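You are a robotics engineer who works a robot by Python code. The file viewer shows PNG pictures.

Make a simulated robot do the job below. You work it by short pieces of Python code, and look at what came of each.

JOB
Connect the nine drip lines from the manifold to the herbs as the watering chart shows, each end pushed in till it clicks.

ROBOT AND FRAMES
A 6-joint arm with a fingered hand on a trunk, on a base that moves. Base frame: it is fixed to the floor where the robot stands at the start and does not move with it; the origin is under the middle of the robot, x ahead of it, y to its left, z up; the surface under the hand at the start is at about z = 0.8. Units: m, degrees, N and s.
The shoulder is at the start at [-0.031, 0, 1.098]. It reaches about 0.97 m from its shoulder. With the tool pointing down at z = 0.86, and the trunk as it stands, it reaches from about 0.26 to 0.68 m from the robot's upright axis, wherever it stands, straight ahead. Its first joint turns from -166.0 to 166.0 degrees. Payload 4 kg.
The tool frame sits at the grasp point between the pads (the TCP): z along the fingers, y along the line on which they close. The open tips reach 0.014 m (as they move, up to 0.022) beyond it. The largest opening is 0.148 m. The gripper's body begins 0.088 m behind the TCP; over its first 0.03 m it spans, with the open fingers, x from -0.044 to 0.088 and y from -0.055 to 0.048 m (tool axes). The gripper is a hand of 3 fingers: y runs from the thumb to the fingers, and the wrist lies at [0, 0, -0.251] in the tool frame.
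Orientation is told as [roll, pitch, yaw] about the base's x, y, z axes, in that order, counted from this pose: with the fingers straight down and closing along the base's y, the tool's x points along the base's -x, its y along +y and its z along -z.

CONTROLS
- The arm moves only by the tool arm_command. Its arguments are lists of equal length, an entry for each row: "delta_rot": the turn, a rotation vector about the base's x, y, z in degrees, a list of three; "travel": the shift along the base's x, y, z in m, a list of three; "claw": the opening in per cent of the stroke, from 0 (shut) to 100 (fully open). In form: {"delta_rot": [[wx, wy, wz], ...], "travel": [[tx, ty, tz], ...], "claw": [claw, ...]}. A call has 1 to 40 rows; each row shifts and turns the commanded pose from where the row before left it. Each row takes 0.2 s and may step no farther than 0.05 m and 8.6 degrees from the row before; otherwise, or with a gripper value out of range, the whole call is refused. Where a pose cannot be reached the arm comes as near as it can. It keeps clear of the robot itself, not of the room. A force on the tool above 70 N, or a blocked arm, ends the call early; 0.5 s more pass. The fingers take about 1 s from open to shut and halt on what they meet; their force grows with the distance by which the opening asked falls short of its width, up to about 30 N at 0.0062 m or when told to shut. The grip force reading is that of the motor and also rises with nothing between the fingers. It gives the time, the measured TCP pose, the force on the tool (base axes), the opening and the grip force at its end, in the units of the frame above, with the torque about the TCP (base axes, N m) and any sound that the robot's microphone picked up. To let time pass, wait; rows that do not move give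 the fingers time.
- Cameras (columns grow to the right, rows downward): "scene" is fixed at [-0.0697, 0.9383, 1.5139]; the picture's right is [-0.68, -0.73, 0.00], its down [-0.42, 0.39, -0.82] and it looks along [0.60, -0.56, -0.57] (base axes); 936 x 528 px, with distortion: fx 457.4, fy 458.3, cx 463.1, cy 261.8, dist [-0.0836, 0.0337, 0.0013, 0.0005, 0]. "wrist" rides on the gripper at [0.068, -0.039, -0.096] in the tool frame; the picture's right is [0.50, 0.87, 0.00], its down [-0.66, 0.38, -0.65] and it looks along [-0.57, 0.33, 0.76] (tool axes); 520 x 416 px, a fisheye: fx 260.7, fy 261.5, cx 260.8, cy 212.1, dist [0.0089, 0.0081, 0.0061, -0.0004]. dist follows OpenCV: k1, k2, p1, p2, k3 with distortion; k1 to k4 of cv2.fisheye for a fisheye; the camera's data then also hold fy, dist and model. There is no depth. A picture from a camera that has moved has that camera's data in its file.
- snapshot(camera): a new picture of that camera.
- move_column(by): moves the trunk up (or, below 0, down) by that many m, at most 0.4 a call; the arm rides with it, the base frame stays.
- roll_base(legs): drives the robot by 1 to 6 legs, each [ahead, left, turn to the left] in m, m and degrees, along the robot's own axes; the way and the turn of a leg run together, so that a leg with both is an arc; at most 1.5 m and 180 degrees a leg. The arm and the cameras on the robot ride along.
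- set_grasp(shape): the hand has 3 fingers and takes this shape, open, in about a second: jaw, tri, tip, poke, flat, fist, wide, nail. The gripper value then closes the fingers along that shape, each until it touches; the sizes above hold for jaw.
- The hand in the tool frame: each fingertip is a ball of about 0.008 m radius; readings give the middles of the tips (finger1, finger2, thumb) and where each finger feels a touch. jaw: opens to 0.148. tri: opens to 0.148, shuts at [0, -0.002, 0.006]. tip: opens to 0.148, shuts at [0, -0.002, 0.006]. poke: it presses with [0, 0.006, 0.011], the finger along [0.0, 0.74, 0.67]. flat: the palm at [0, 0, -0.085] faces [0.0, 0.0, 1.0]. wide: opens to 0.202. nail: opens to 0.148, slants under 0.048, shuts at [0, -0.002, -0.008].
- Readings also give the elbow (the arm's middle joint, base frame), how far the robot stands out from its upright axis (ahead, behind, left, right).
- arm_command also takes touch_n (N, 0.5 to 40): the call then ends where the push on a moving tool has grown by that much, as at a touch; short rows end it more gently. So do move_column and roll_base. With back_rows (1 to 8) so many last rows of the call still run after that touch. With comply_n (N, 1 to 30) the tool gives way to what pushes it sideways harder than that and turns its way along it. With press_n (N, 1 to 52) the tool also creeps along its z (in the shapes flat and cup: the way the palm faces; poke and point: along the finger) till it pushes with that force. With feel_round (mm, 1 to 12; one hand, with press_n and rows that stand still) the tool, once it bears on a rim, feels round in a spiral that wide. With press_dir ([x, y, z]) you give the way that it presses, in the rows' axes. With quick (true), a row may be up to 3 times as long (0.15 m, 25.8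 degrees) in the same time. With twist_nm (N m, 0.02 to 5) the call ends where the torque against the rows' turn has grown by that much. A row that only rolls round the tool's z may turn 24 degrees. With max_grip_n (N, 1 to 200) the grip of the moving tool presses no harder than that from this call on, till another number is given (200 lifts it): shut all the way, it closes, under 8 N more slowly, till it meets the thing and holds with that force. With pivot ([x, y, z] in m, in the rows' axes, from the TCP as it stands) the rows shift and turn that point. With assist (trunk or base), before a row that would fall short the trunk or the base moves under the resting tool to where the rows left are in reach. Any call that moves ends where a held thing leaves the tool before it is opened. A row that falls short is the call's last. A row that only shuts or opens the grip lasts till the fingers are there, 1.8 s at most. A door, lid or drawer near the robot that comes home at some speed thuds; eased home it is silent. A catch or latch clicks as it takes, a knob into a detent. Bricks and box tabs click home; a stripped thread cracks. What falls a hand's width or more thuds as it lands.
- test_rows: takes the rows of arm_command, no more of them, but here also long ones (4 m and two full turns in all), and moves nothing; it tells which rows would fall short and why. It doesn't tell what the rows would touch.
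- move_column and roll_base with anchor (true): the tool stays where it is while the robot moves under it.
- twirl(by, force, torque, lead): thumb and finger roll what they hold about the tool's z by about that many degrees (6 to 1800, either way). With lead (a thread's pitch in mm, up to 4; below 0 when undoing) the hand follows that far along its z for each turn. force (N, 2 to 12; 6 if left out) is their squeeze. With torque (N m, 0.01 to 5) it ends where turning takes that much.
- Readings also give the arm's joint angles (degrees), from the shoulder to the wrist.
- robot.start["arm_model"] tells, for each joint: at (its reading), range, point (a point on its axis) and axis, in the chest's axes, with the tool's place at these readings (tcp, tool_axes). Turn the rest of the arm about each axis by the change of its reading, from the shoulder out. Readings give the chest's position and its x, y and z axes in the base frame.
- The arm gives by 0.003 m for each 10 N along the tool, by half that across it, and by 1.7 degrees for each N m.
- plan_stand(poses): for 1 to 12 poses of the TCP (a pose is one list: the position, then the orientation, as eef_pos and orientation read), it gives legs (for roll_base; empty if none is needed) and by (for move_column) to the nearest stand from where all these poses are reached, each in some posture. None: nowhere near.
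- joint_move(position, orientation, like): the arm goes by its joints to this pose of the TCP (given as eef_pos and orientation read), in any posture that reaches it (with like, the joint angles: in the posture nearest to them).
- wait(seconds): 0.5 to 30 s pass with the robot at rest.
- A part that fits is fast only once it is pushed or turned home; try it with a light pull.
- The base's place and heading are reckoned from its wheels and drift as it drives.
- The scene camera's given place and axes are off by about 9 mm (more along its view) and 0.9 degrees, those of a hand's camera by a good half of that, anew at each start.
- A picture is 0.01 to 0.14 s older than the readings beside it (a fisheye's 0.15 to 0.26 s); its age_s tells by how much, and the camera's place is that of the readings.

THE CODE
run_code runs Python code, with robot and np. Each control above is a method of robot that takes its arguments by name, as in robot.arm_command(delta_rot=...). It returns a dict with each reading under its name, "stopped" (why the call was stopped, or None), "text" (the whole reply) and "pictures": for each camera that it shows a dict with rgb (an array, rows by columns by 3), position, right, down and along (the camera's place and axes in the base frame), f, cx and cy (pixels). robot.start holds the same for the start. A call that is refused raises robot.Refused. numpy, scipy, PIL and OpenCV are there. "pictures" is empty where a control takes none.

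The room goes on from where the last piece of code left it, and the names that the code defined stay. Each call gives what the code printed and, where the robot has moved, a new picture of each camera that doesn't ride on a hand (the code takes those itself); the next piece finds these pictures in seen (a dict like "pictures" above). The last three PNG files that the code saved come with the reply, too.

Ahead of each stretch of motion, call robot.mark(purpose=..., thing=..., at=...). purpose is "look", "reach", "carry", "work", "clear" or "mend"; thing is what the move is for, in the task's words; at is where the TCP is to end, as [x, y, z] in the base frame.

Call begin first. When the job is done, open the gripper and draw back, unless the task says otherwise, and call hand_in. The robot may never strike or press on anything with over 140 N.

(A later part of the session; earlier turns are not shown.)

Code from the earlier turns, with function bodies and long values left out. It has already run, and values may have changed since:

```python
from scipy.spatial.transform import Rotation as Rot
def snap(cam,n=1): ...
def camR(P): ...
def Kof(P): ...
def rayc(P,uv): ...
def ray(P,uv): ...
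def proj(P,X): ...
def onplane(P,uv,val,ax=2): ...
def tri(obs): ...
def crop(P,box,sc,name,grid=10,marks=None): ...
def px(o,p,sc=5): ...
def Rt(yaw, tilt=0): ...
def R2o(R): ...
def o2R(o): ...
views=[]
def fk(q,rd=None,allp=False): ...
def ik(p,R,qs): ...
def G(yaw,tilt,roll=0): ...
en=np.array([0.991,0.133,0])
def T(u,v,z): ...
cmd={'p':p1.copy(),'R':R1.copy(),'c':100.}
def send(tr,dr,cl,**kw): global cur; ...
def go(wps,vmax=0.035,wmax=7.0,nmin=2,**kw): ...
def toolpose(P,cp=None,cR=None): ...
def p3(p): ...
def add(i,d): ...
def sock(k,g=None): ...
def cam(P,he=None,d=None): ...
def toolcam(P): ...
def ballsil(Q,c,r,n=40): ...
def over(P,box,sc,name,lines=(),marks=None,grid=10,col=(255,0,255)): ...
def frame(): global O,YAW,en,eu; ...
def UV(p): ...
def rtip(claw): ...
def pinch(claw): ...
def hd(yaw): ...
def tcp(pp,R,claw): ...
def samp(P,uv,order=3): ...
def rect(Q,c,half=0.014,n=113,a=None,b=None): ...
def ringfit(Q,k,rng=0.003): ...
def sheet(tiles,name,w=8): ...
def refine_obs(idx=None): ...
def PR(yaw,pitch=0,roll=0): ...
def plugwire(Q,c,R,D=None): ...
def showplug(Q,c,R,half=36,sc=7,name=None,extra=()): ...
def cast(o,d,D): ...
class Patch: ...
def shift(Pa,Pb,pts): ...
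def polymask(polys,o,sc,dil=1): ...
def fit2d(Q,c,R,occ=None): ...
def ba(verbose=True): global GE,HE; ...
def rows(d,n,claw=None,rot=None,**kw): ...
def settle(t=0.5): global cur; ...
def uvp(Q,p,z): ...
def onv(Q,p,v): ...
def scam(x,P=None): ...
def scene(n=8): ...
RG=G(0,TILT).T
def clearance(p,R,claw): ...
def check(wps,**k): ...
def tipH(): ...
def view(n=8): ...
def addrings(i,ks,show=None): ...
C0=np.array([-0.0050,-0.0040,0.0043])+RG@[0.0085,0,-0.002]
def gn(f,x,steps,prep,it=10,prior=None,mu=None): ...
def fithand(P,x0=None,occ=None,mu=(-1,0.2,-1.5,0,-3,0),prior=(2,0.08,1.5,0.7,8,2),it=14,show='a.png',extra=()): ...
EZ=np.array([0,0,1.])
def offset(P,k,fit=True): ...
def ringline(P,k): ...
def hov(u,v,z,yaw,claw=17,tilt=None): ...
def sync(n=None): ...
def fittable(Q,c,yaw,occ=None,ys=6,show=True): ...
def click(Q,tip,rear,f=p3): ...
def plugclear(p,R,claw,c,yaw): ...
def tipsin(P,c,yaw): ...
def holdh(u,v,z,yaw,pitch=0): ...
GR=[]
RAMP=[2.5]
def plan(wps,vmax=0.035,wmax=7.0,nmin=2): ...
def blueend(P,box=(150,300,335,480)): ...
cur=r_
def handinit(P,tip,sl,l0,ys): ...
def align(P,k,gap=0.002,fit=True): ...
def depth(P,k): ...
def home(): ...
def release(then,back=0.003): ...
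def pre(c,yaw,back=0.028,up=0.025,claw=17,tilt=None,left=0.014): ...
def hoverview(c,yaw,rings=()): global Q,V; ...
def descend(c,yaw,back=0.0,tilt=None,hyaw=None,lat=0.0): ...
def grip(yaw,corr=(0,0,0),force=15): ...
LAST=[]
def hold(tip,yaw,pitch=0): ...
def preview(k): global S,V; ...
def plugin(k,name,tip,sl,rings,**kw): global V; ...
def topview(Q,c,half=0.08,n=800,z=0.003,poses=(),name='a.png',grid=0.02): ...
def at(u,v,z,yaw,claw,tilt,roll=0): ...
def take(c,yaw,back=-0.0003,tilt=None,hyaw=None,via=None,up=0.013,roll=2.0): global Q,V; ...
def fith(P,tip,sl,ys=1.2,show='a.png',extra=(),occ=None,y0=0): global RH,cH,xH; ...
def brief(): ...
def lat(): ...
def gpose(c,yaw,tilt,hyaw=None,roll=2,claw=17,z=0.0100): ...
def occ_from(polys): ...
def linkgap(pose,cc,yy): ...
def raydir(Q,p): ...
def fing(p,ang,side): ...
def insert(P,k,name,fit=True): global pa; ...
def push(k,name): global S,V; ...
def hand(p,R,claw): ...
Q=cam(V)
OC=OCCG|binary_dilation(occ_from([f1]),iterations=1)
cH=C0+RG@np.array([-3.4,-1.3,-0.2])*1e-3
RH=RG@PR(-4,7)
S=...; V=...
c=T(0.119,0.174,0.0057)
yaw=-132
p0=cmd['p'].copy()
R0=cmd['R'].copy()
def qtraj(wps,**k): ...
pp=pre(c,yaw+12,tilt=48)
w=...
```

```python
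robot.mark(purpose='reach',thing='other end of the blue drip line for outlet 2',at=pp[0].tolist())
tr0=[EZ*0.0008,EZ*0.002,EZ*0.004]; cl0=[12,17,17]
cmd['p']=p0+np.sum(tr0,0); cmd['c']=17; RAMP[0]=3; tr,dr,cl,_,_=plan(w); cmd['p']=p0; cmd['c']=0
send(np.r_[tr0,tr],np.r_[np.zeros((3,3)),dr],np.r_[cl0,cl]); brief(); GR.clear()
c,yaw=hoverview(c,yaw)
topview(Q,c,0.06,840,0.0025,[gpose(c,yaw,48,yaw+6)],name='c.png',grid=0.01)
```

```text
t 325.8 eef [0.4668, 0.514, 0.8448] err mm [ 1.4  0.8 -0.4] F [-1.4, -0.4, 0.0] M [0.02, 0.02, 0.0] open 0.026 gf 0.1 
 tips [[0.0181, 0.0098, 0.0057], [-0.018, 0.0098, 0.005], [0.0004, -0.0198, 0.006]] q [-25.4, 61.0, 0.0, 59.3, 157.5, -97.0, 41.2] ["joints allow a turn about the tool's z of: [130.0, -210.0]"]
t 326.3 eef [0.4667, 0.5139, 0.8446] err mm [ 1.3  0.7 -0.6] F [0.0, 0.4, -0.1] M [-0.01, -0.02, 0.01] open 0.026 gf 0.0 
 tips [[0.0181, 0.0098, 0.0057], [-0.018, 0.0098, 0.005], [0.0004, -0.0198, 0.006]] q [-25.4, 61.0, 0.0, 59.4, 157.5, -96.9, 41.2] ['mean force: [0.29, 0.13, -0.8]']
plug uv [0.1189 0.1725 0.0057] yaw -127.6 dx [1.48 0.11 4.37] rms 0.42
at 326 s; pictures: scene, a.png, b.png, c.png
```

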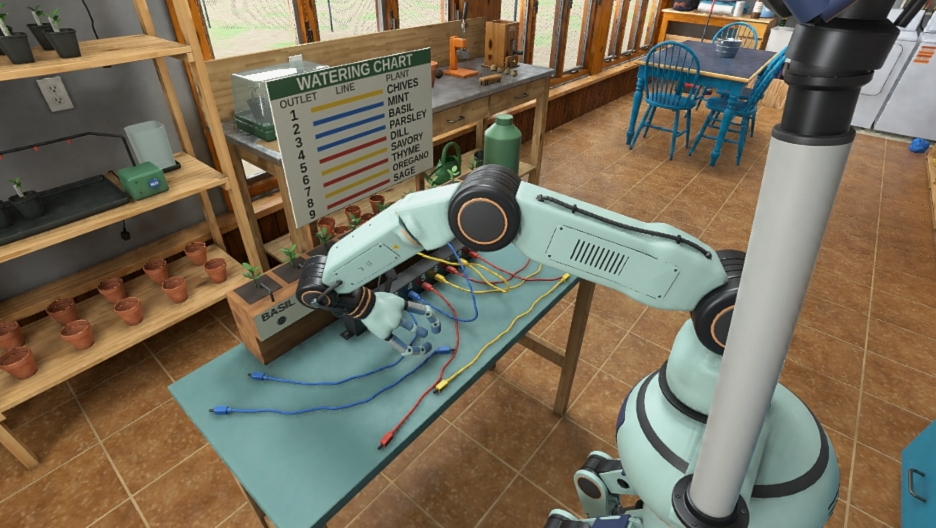

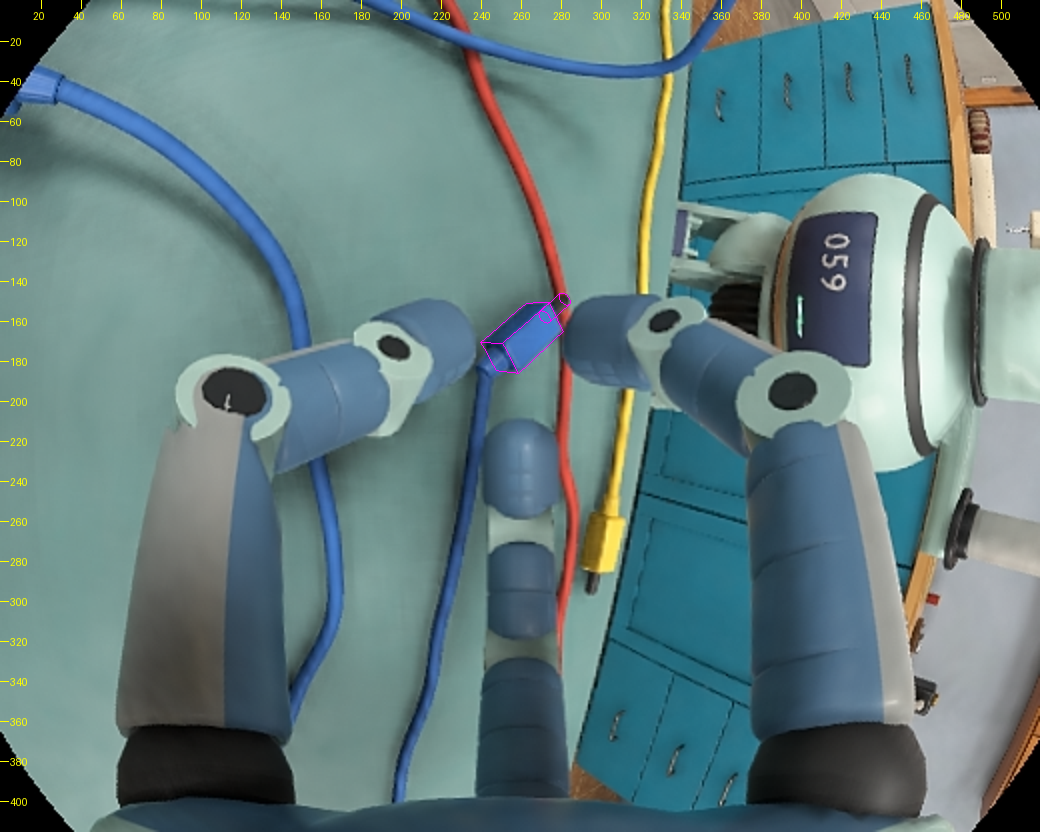

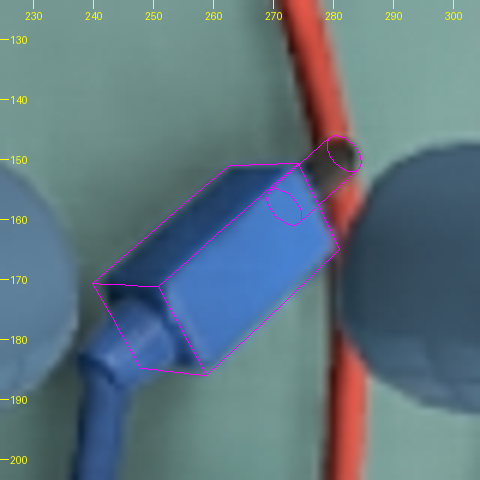

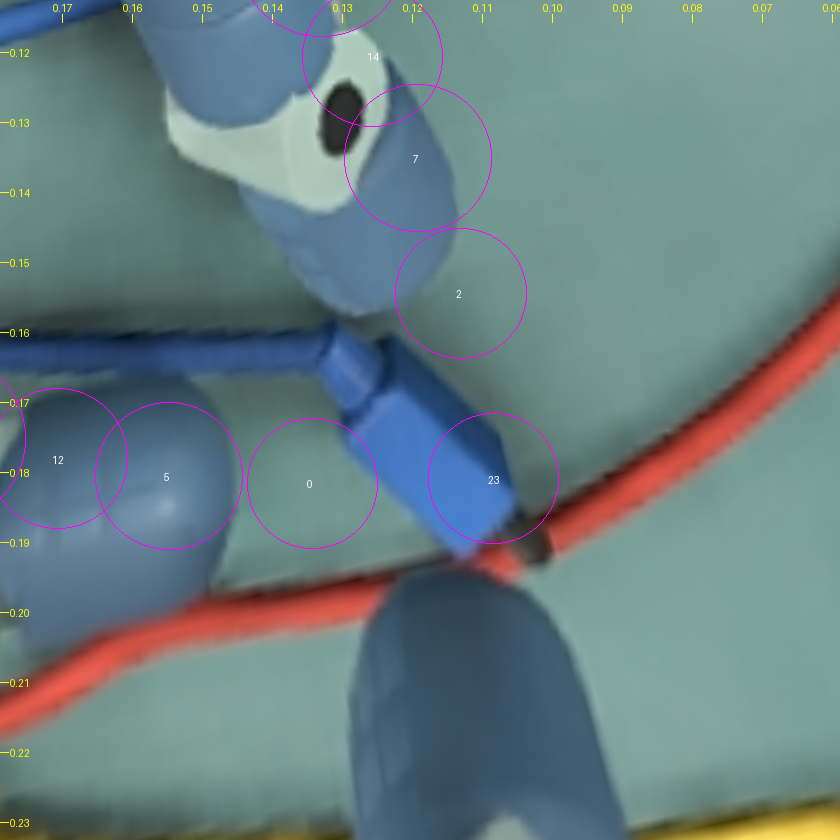

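```python
RAMP[0]=2.5
ok=take(c,yaw,tilt=48,hyaw=yaw+5); print(ok,LAST)
```

```text
rows 6 ok True min [-25.  58.   0.  59. 158. -97.  41.] max [-25.  61.   0.  69. 158. -90.  47.] step 3.0 {'table': 5}
t 328.4 eef [0.4398, 0.4953, 0.8211] err mm [-1.1 -0.3 -0.3] F [0.6, -0.8, -0.5] M [0.0, 0.03, 0.02] open 0.026 gf 0.0 
 tips [[0.0181, 0.0098, 0.0057], [-0.018, 0.0098, 0.005], [0.0004, -0.0198, 0.006]] q [-24.9, 58.5, 0.0, 69.6, 158.0, -89.8, 47.3] ['mean force: [0.03, -0.06, -0.15]']
plug uv [0.1195 0.1726 0.0057] yaw -127.3 dx [-0.11  0.57  0.37] rms 0.43
tips in plug frame [[14.7, 0.8, 27.0], [-5.4, -18.0, 3.7], [-6.5, 16.8, 5.1]] mid [-6.  -0.6  4.4]
t 330.0 eef [0.44, 0.4949, 0.8177] err mm [-1.5 -0.5 -0.3] F [0.8, -0.4, -0.2] M [-0.03, 0.02, -0.01] open 0.0186 gf 6.6 
 tips [[0.0068, 0.0046, 0.0011], [-0.0107, 0.009, 0.0036], [-0.0002, -0.0147, 0.0044]] q [-24.8, 59.0, 0.0, 69.2, 158.0, -89.6, 47.3] ['mean force: [-0.01, 0.15, -0.03]', 'touch: [-, [-0.0086, 0.002, 0.0041], [-0.0026, -0.0088, 0.0041]]', "joints allow a turn about the tool's z of: [120.0, -220.0]"]
tips in grip frame [[-3.5, -1.5, 16.0], [-8.3, -14.1, 3.7], [-9.0, 11.7, 0.9]] side tips height difference 2.8
True [array([0.4385, 0.4929, 0.8057]), np.float64(-127.26163283093547), array([-0.2422,  0.5938, -1.4601])]
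at 330 s; pictures: scene, c.png, b.png
```

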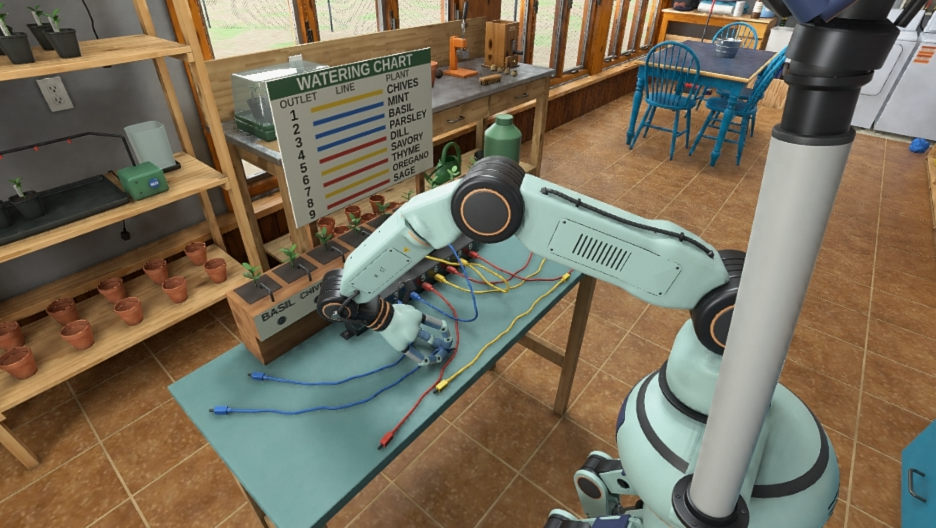

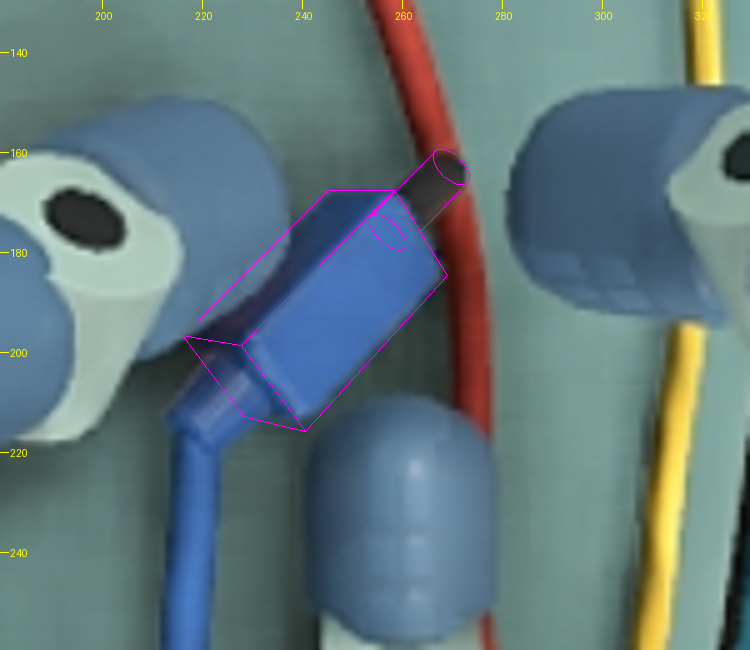

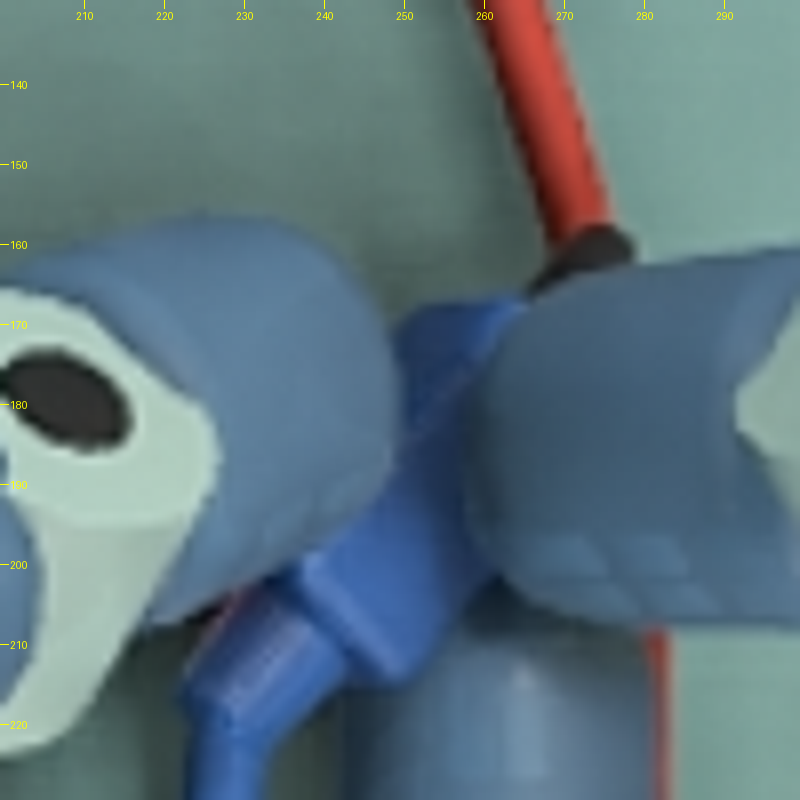

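```python
fith(V,(274.3,162),(227.5,219),ys=4,occ=OC,y0=-2); sync()
print('tips',((np.array(cur['fingertips'])-cH)@RH*1e3).round(1))
k=2; cH=C0+RG@np.array([-2.4,-1.1,-0.8])*1e-3; RH=RG@PR(-1,6)
w=[holdh(0.12,0.165,0.04,-115,-8),holdh(0.118,0.125,0.075,-65,-5),holdh(0.128,0.075,0.06,-15,-5),hold(sock(2)-0.014*en,YAW)]
RAMP[0]=3
if check(w):
    robot.mark(purpose='carry',thing='blue drip line for outlet 2',at=w[-1][0].tolist())
    go(w); RAMP[0]=2.5; GR.append((cur['fingertips'],cur.get('touch'))); preview(k); GR.append((cur['fingertips'],cur.get('touch')))
```

```text
lat -0.95 init [-2.7 -1.   0.3 -3.5  4.6  0. ] inhand [-2.74 -0.95  0.69 -2.72  6.16 -0.29] rms 0.37 tip [19.9  -2.3   3.13] px [[275.6 161. ]]
tips [[  0.9  -0.4  15.3]
 [ -4.6 -13.1   3.5]
 [ -6.8  12.6   1.1]]
rows 20 ok True min [-36.  35.   0.  69.  25. -93.  29.] max [-19.  59.   0. 123. 158. -43.  51.] step 13.0 {'manifold': 26, 'table': 3}
t 334.5 eef [0.566, 0.5221, 0.8338] err mm [-0.4 -0.7  0.8] F [-0.3, 0.4, -0.7] M [-0.01, -0.02, -0.04] open 0.0143 gf 10.5 
 tips [[0.0025, 0.0006, 0.0001], [-0.0111, 0.0071, 0.0037], [0.0002, -0.0123, 0.0056]] q [-18.6, 39.4, 0.0, 122.0, 24.3, -43.4, 51.4] ['touch: [[-0.0019, 0.0013, 0.0073], [-0.0074, 0.0016, 0.0055], [-0.0032, -0.0072, 0.0043]]', "joints allow a turn about the tool's z of: [120.0, -220.0]"]
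t 335.0 eef [0.565, 0.5229, 0.8336] err mm [-1.4  0.1  0.6] F [-0.4, -0.2, -0.6] M [0.01, 0.01, -0.03] open 0.0143 gf 10.6 
 tips [[0.0025, 0.0006, 0.0001], [-0.0111, 0.0071, 0.0037], [0.0002, -0.0123, 0.0056]] q [-18.6, 39.3, 0.0, 122.0, 24.4, -43.4, 51.4] ['mean force: [-0.22, -0.43, -0.4]', 'touch: [[-0.0017, 0.0017, 0.0067], [-0.0083, 0.0026, 0.0053], [-0.0033, -0.0078, 0.0047]]']
at 335 s; pictures: scene, b.png, a.png
```

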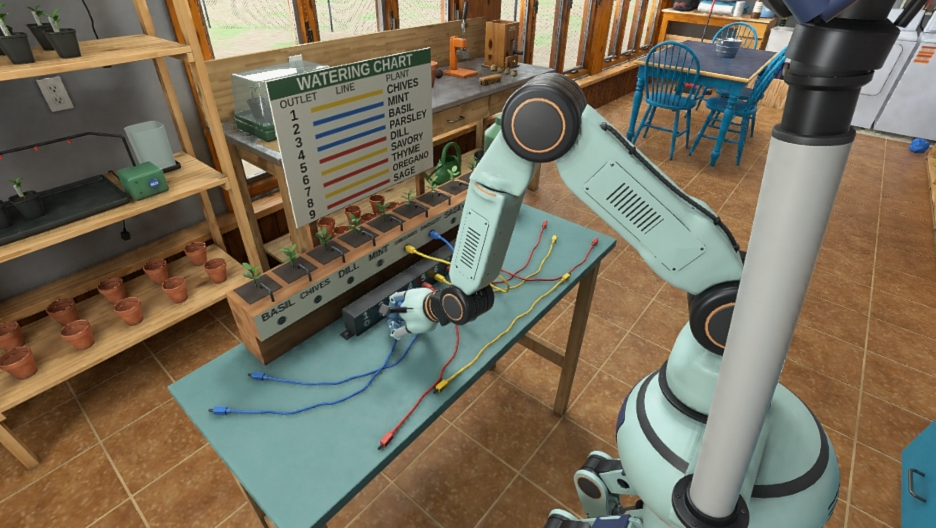

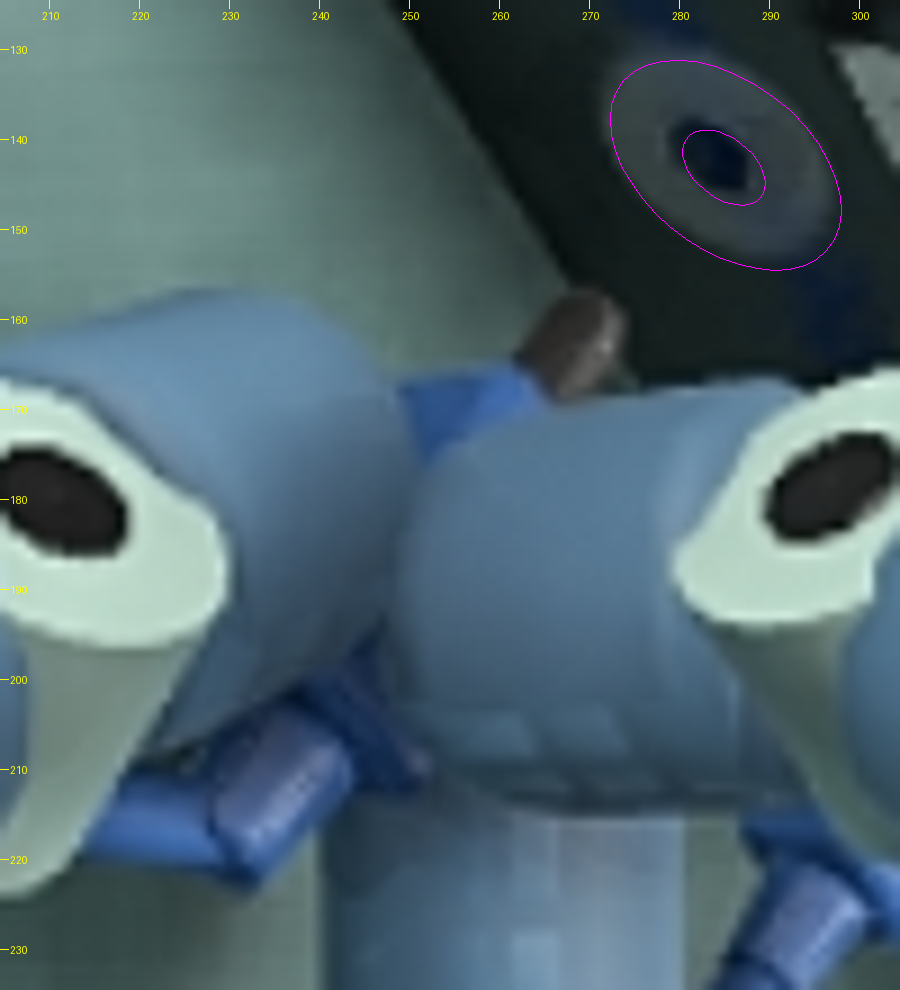

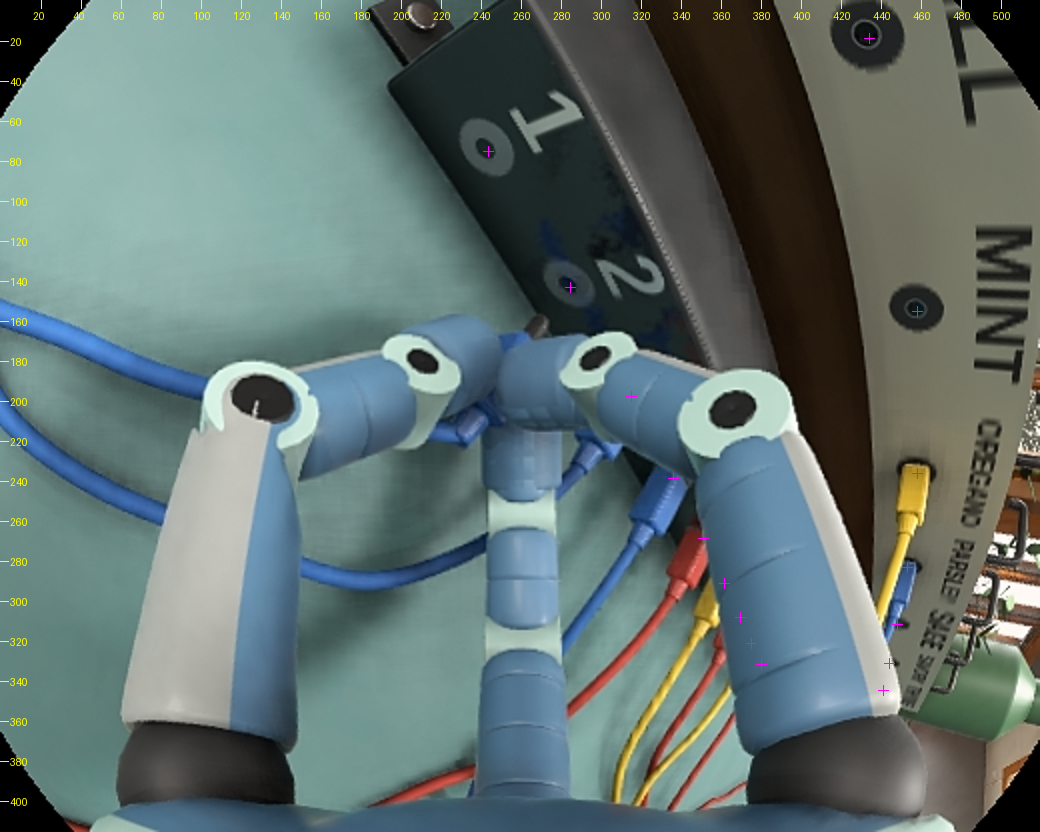

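```python
addrings(len(views)-1,[1,2,'DILL','MINT']); ba(False)
for ys in (1.2,6,2.5):
    fith(V,(269.5,160.5),(228,219),ys=ys,extra=ringline(V,k),show='a.png' if ys==2.5 else None); offset(V,k)
```

```text
1 [ 1.07 -0.4 ]; 2 [ 1.03 -0.2 ]; DILL [ 1.07 -0.29]; MINT [ 1.26 -0.39]; 
lat -1.46 init [-1.7 -1.5 -1.9 -0.9  1.7  0. ] inhand [-2.01 -1.46 -1.47 -0.41  2.82 -0.07] rms 0.4 tip [20.77 -1.67 -0.35] px [[270.6 159.8]]
socket 2 - tip (in,left,up) mm [14.75  1.14  0.7 ] ring res [ 0.   -0.01  0.06] plug yaw 0.8 pitch -3.2
lat -1.46 init [-1.7 -1.5 -1.9 -1.1  1.5  0. ] inhand [-1.77 -1.46 -1.7  -1.34  2.08 -0.11] rms 0.38 tip [21.   -2.15 -0.87] px [[270.5 160.3]]
socket 2 - tip (in,left,up) mm [14.56  1.62  1.25] ring res [ 0.   -0.01  0.06] plug yaw -0.2 pitch -3.9
lat -1.46 init [-1.7 -1.5 -1.9 -1.1  1.5  0. ] inhand [-1.86 -1.46 -1.61 -0.97  2.36 -0.19] rms 0.38 tip [20.92 -1.96 -0.67] px [[270.5 160.1]]
socket 2 - tip (in,left,up) mm [14.63  1.43  1.04] ring res [ 0.   -0.01  0.06] plug yaw 0.2 pitch -3.6
at 335 s; pictures: a.png
```

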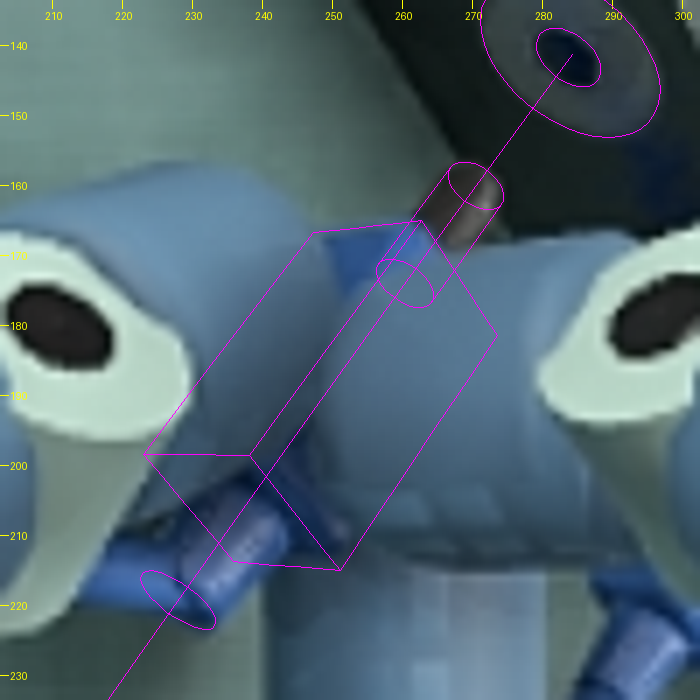

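```python
push(2,'blue drip line into outlet 2')
```

```text
shift [10.1  2.7 -0.8] turn [ 0.4 -3.6 -0.2]
left over (left,up) 1.2 -1.3 gap 1.1
t 338.0 eef [0.5827, 0.5284, 0.834] err mm [-2.1  1.2  2.7] F [-4.0, -1.5, 0.7] M [-0.02, 0.01, -0.05] open 0.0147 gf 15.1 
 tips [[0.0018, 0.001, -0.0004], [-0.0117, 0.0053, 0.0029], [0.0002, -0.0123, 0.0056]] q [-18.6, 41.9, 0.0, 119.5, 23.7, -47.3, 51.8] ['touch: [[-0.0005, -0.0019, 0.0067], [-0.0095, 0.0014, 0.0054], [-0.003, -0.0075, 0.0041]]', "joints allow a turn about the tool's z of: [120.0, -220.0]"]
depth about 3.9
t 340.3 eef [0.5915, 0.5274, 0.835] err mm [-4.7 -1.1  3.7] F [-10.7, -1.5, 1.9] M [-0.01, 0.07, -0.01] open 0.0153 gf 15.0 
 tips [[0.0018, 0.001, -0.0004], [-0.0112, 0.0062, 0.0041], [0.0002, -0.013, 0.0037]] q [-18.0, 42.3, 0.0, 117.9, 23.4, -45.9, 51.3] ['touch: [[-0.0001, -0.0025, 0.0073], [-0.0083, 0.0019, 0.0043], [-0.003, -0.0078, 0.0034]]', "joints allow a turn about the tool's z of: [120.0, -220.0]", 'heard: snap']
depth about 12.5
SNAP
at 340 s; pictures: scene, b.png, c.png
```

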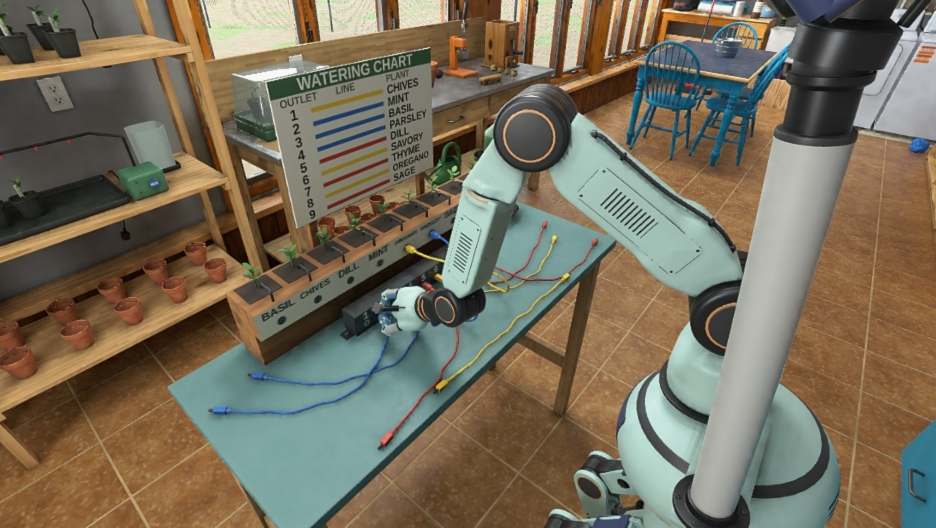

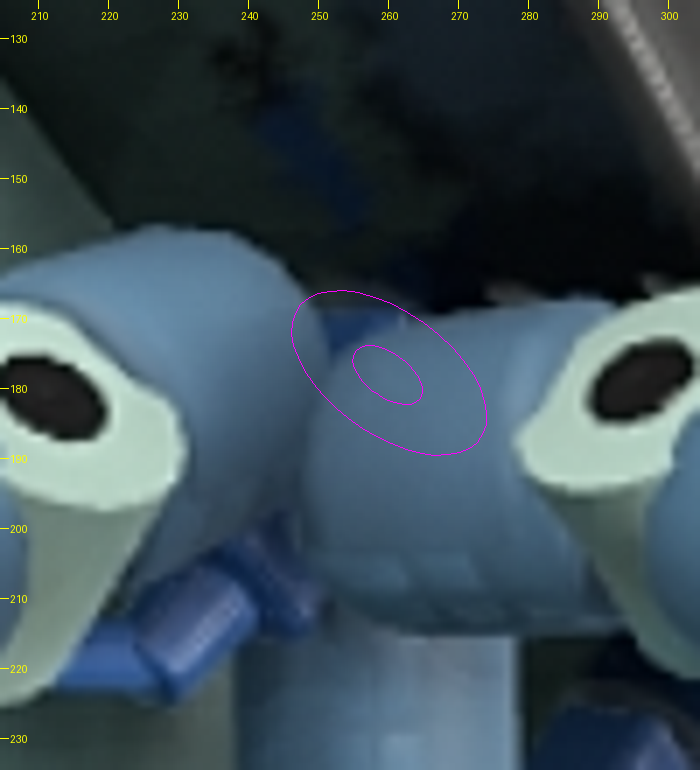

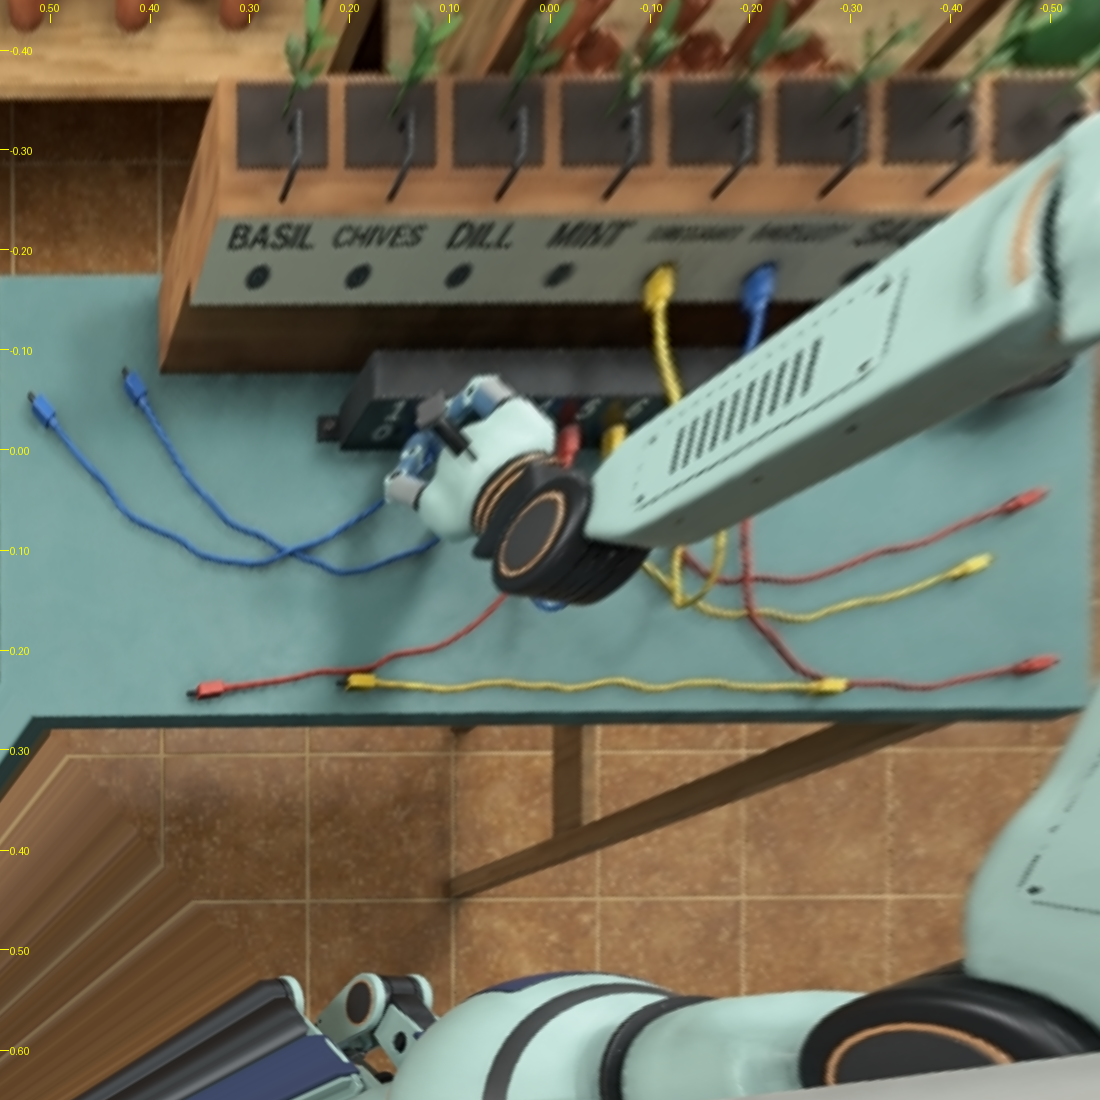

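```python
for i in range(len(views)-6,len(views)): print(i,UV(cam(views[i])['tp2']).round(3))
i9=[i for i in range(len(views)) if np.linalg.norm(UV(cam(views[i])['tp2'])-[0.137,0.142,0.045])<0.012][-1]
Q9=cam(views[i9]); c9L,y9L,t=fittable(Q9,T(0.19,0.234,0.0057),96.5)
topview(Q9,T(0.17,0.2,0),0.08,800,0.0025,[gpose(c9L,y9L,48)],name='a.png',grid=0.01)
topview(S,T(0.2,0.2,0),0.16,800,0.0025,[],name='b.png',grid=0.02)
```

```text
86 [ 0.5   -0.032  0.021]
87 [0.138 0.142 0.044]
88 [0.122 0.171 0.021]
89 [0.121 0.171 0.017]
90 [0.134 0.043 0.034]
91 [0.137 0.017 0.034]
plug uv [0.1919 0.2328 0.0057] yaw 94.0 dx [ 0.98  2.06 -2.46] rms 0.62
at 340 s; pictures: a.png, b.png
```

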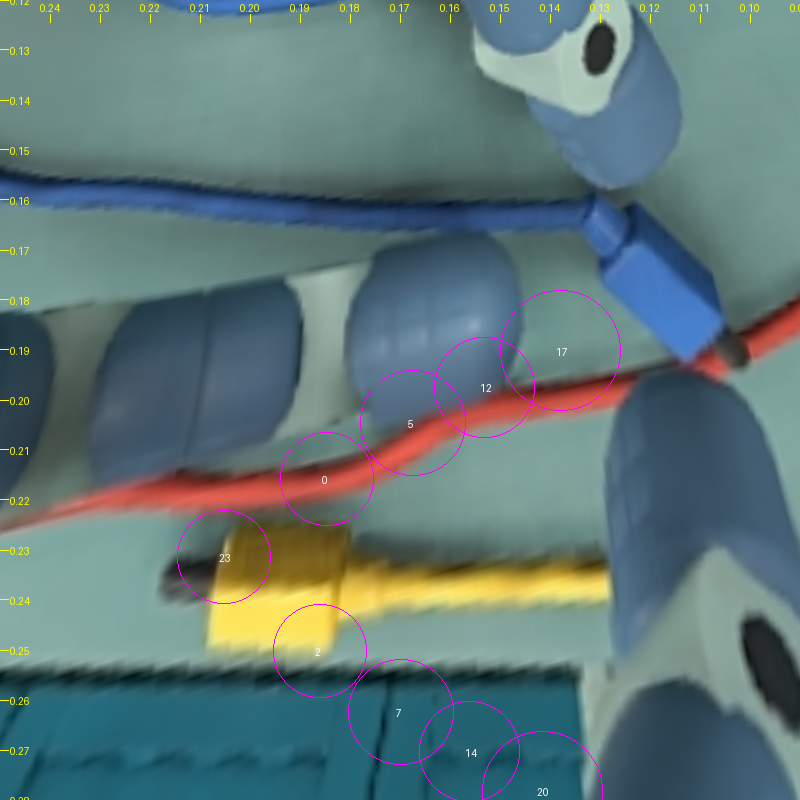

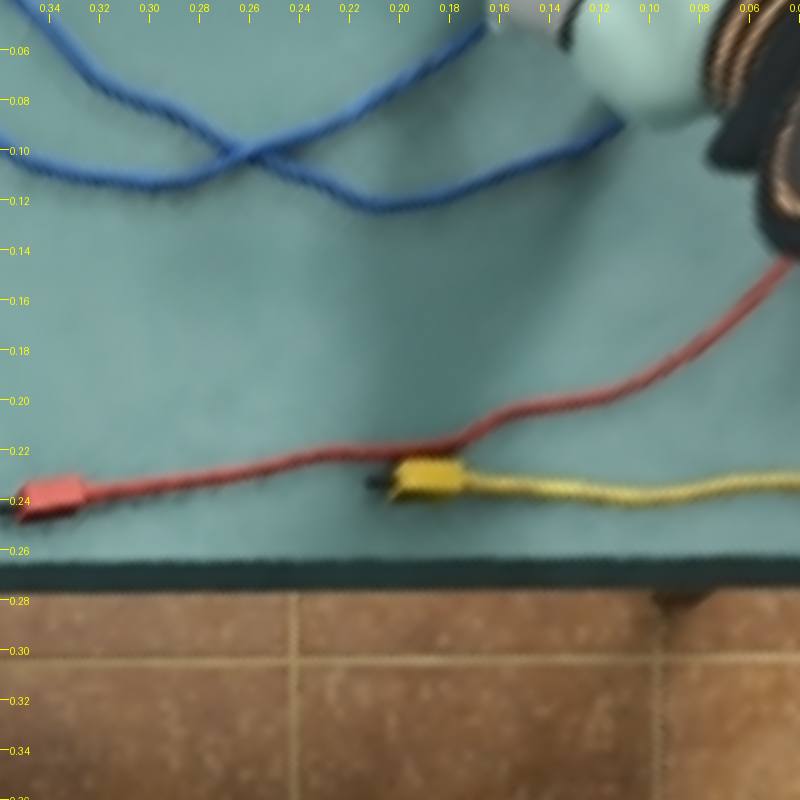

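```python
c=T(0.507,-0.037,0.0057); yaw=50
pp=pre(c,yaw,tilt=53)
robot.mark(purpose='reach',thing='free end of the blue line from outlet 2',at=pp[0].tolist())
RAMP[0]=3
if release([hov(0.17,0.06,0.075,12,tilt=56),hov(0.33,0.06,0.09,30,tilt=58),hov(0.45,0.025,0.06,46,tilt=56),pp]):
    c,yaw=hoverview(c,yaw)
S=scene(); topview(S,T(0,0.1,0),0.55,1100,0.003,[],name='c.png',grid=0.1)
```

```text
rows 13 ok True min [-36.  33.   0.  77. -10. -57.  46.] max [-20.  56.   0. 126.  24. -13.  62.] step 8.0 {'manifold': 10, 'table': 25}
t 344.2 eef [0.5724, 0.8829, 0.8481] err mm [ 0.9 -2.   2.8] F [-0.2, -0.2, 0.2] M [0.01, 0.01, 0.03] open 0.0246 gf 0.0 
 tips [[0.0178, 0.0108, 0.0063], [-0.0165, 0.0097, 0.0059], [0.0006, -0.0213, 0.0054]] q [-35.4, 55.0, 0.0, 77.9, -12.6, -12.9, 63.6] ["joints allow a turn about the tool's z of: [110.0, -230.0]"]
t 344.7 eef [0.5722, 0.8825, 0.8479] err mm [ 0.7 -2.4  2.6] F [-0.5, 0.1, 0.4] M [0.0, -0.01, 0.0] open 0.0246 gf 0.0 
 tips [[0.0178, 0.0108, 0.0063], [-0.0165, 0.0097, 0.0059], [0.0006, -0.0213, 0.0054]] q [-35.4, 55.0, 0.0, 78.0, -12.6, -13.1, 63.6] ['mean force: [-0.14, 0.03, 0.12]']
plug uv [ 0.5057 -0.0372  0.0057] yaw 46.3 dx [ 0.34 -1.24 -3.71] rms 0.49
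at 345 s; pictures: scene, a.png, b.png, c.png
```

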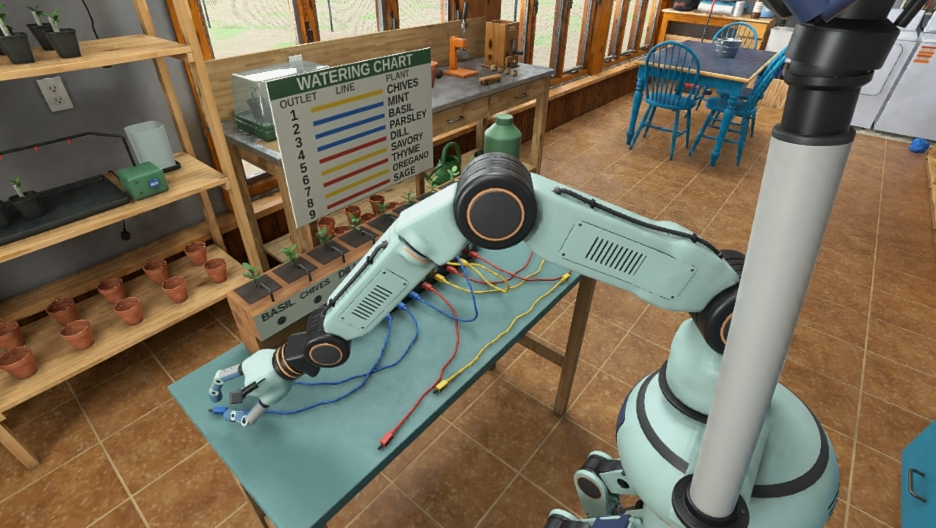

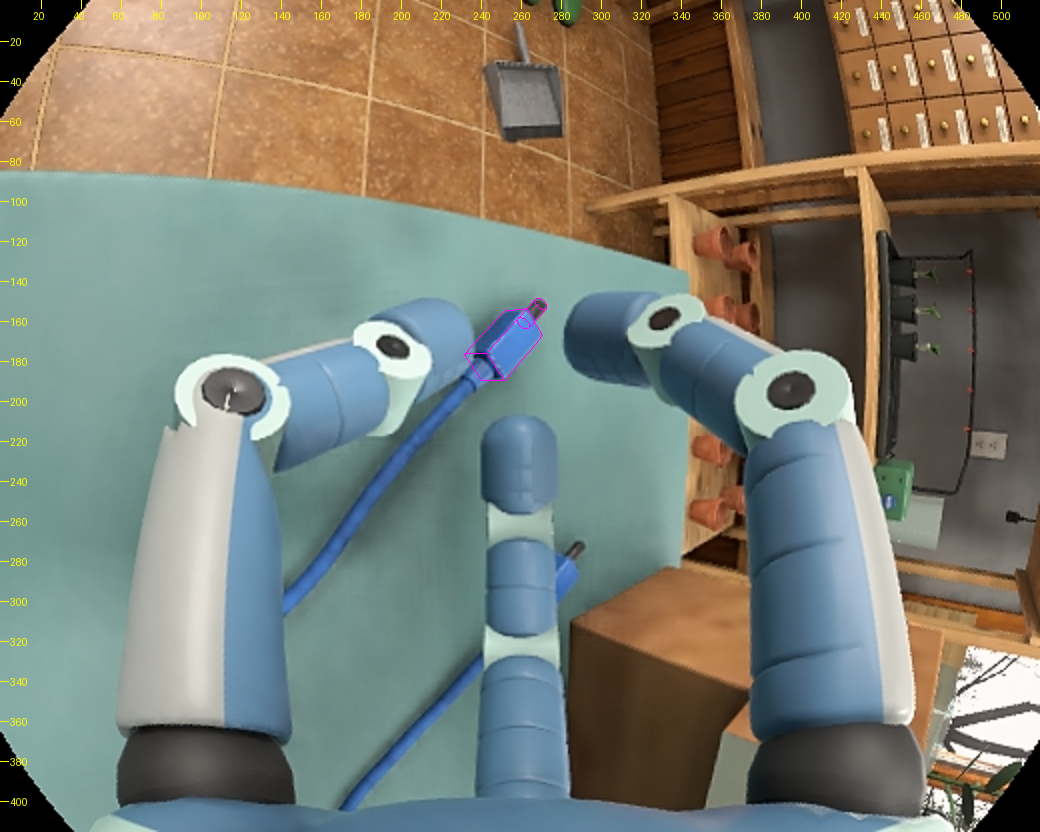

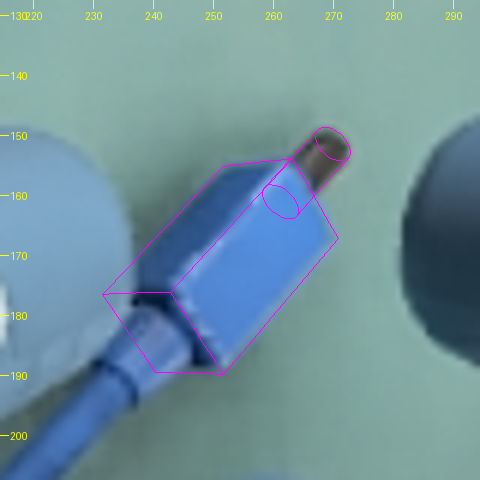

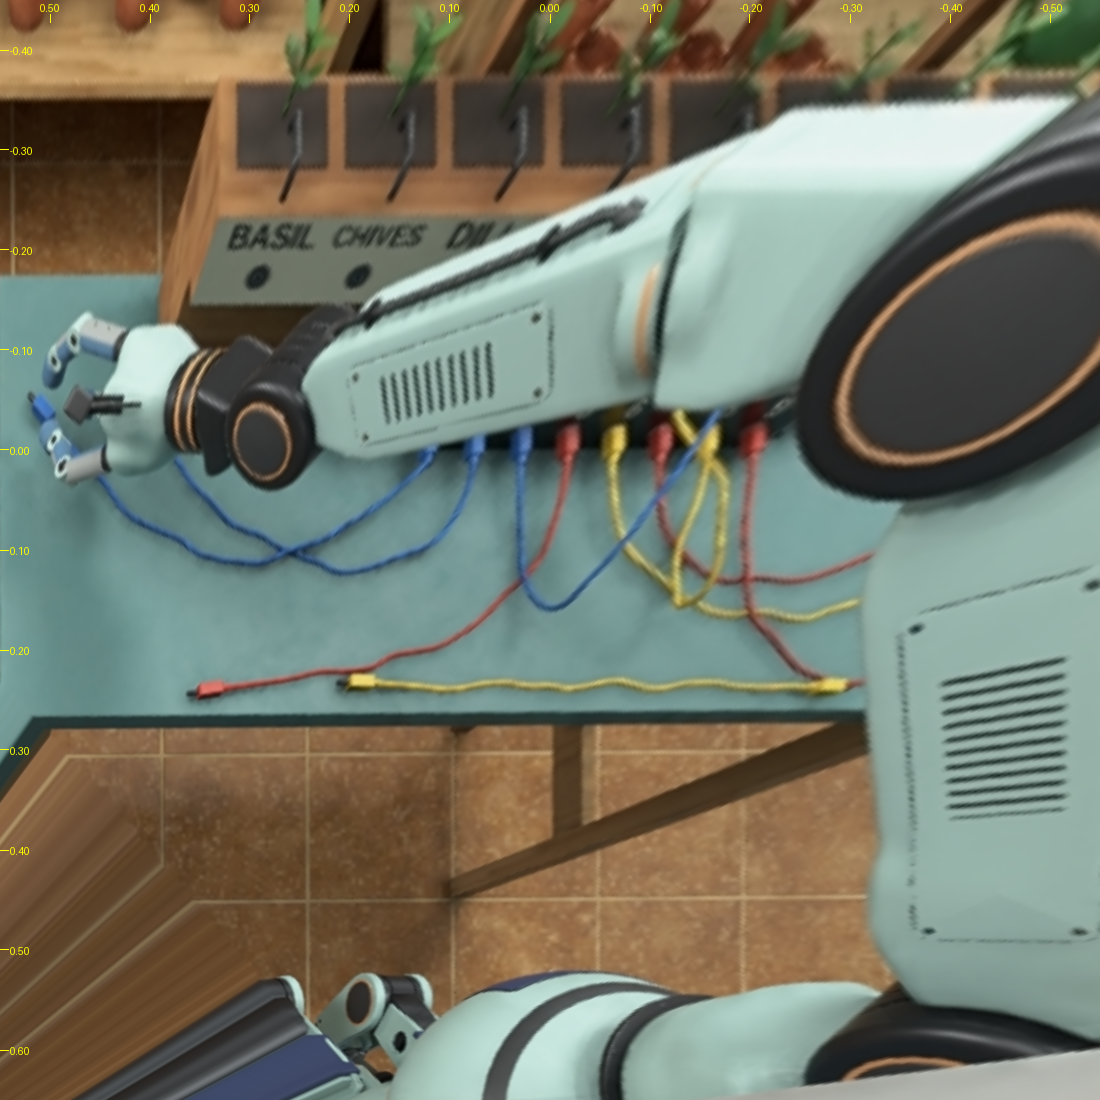

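```python
sync()
for tl,dy in ((53,0),(55,0),(53,4),(55,4),(53,8)):
    g=gpose(c,yaw,tl,yaw+dy); gl=gpose(c,yaw,tl,yaw+dy,claw=0,z=0.007)
    print(tl,dy,qtraj([(g[0]-0.004*hd(yaw)+EZ*0.013,g[1],17),g,gl],vmax=0.011,wmax=5)[:,[4,5,6]].astype(int).tolist(),round(clearance(*g)['table']*1e3,1))
```

```text
53 0 [[-12, -13, 63], [-12, -12, 64], [-11, -11, 64], [-7, -10, 62], [-5, -9, 61], [-6, -10, 61], [-5, -11, 61]] 3.3
55 0 [[-12, -13, 63], [-12, -13, 63], [-10, -13, 63], [-6, -13, 61], [-5, -13, 60], [-5, -13, 60], [-5, -14, 60]] 2.7
53 4 [[-12, -13, 63], [-15, -12, 66], [-21, -11, 72], [-29, -10, 81], [-32, -10, 84], [-31, -10, 83], [-29, -11, 81]] 3.3
55 4 [[-12, -13, 63], [-15, -13, 66], [-19, -13, 70], [-24, -13, 76], [-25, -13, 77], [-25, -13, 76], [-24, -14, 75]] 2.7
53 8 [[-12, -13, 63], [-18, -12, 69], [-30, -11, 80], [-48, -11, 97], [-54, -12, 102], [-52, -12, 101], [-50, -12, 98]] 3.3
at 345 s; pictures: none, as the robot has not moved
```

```python
RAMP[0]=2.5
ok=take(c,yaw,tilt=53); print(ok,LAST)
```

```text
rows 6 ok True min [-35.  55.   0.  67. -12. -13.  61.] max [-35.  62.   0.  78.  -5.  -9.  64.] step 4.0 {'table': 3}
t 346.6 eef [0.6005, 0.8998, 0.819] err mm [-0.3  3.6 -2.5] F [0.2, 0.3, 2.7] M [0.0, -0.02, 0.02] open 0.0253 gf 0.1 
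 tips [[0.0178, 0.0108, 0.0063], [-0.0173, 0.0103, 0.0046], [0.0001, -0.0202, 0.0056]] q [-35.3, 62.3, 0.0, 66.6, -6.0, -8.9, 61.5] ['mean force: [0.07, 0.11, 1.62]', 'touch: [-, [-0.0242, 0.0087, 0.011], [-0.0044, -0.0216, 0.0156]]']
plug uv [ 0.5062 -0.0369  0.0057] yaw 46.8 dx [-0.33  0.45  0.48] rms 0.66
tips in plug frame [[14.4, 0.3, 27.1], [-5.5, -15.7, 3.0], [-4.6, 19.4, 3.6]] mid [-5.   1.8  3.3]
NOT closing [-1.1504 -1.8193 -0.3656]
False [array([0.6036, 0.9006, 0.8057]), np.float64(46.76724133994543), array([-1.1504, -1.8193, -0.3656])]
at 347 s; pictures: scene, c.png
```

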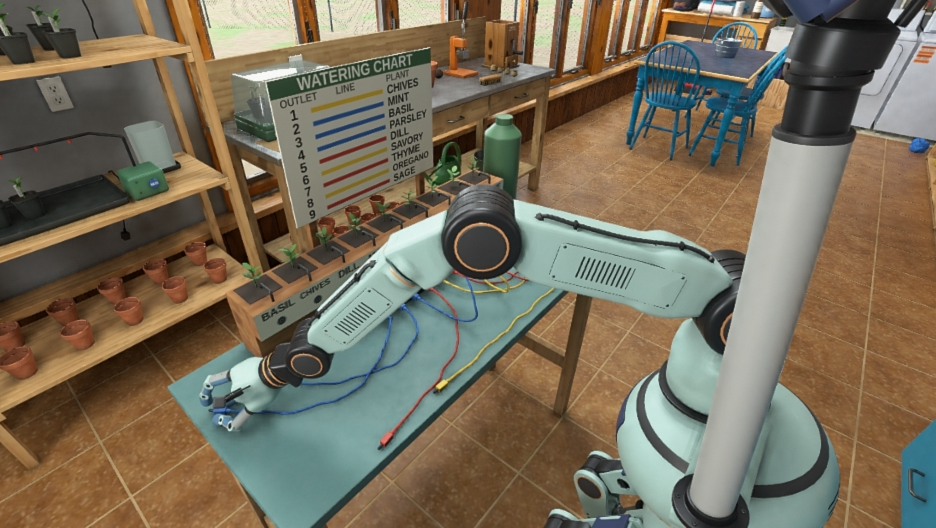

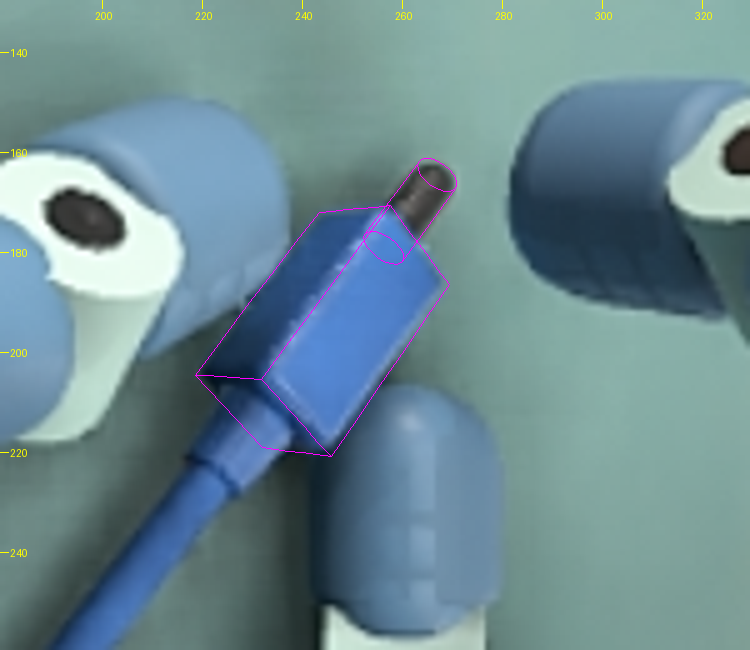

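```python
def close(corr=None):
    global V
    GR.clear(); grip(LAST[1],LAST[2] if corr is None else corr); GR.append((cur['fingertips'],cur.get('touch'))); V=view(4); crop(V,(200,130,300,230),8,'b.png',10)
close([-1.3,-1.8,0.3])
```

```text
t 347.9 eef [0.6013, 0.8972, 0.8196] err mm [ 0.1  3.1 -0.3] F [0.2, 0.3, -0.5] M [-0.01, -0.02, 0.01] open 0.0175 gf 10.3 
 tips [[0.0026, 0.002, 0.0002], [-0.0099, 0.0082, 0.0043], [-0.0006, -0.013, 0.0036]] q [-35.1, 62.2, 0.0, 67.1, -6.7, -9.3, 62.1] ['mean force: [0.07, 0.5, -0.04]', 'touch: [[-0.002, 0.0039, 0.0059], [-0.0068, 0.0033, 0.0027], [-0.0026, -0.0083, 0.0036]]', "joints allow a turn about the tool's z of: [110.0, -230.0]"]
tips in grip frame [[-6.9, -1.4, 12.3], [-7.5, -13.0, 3.6], [-9.5, 10.0, 1.8]] side tips height difference 1.8
at 348 s; pictures: scene, b.png
```

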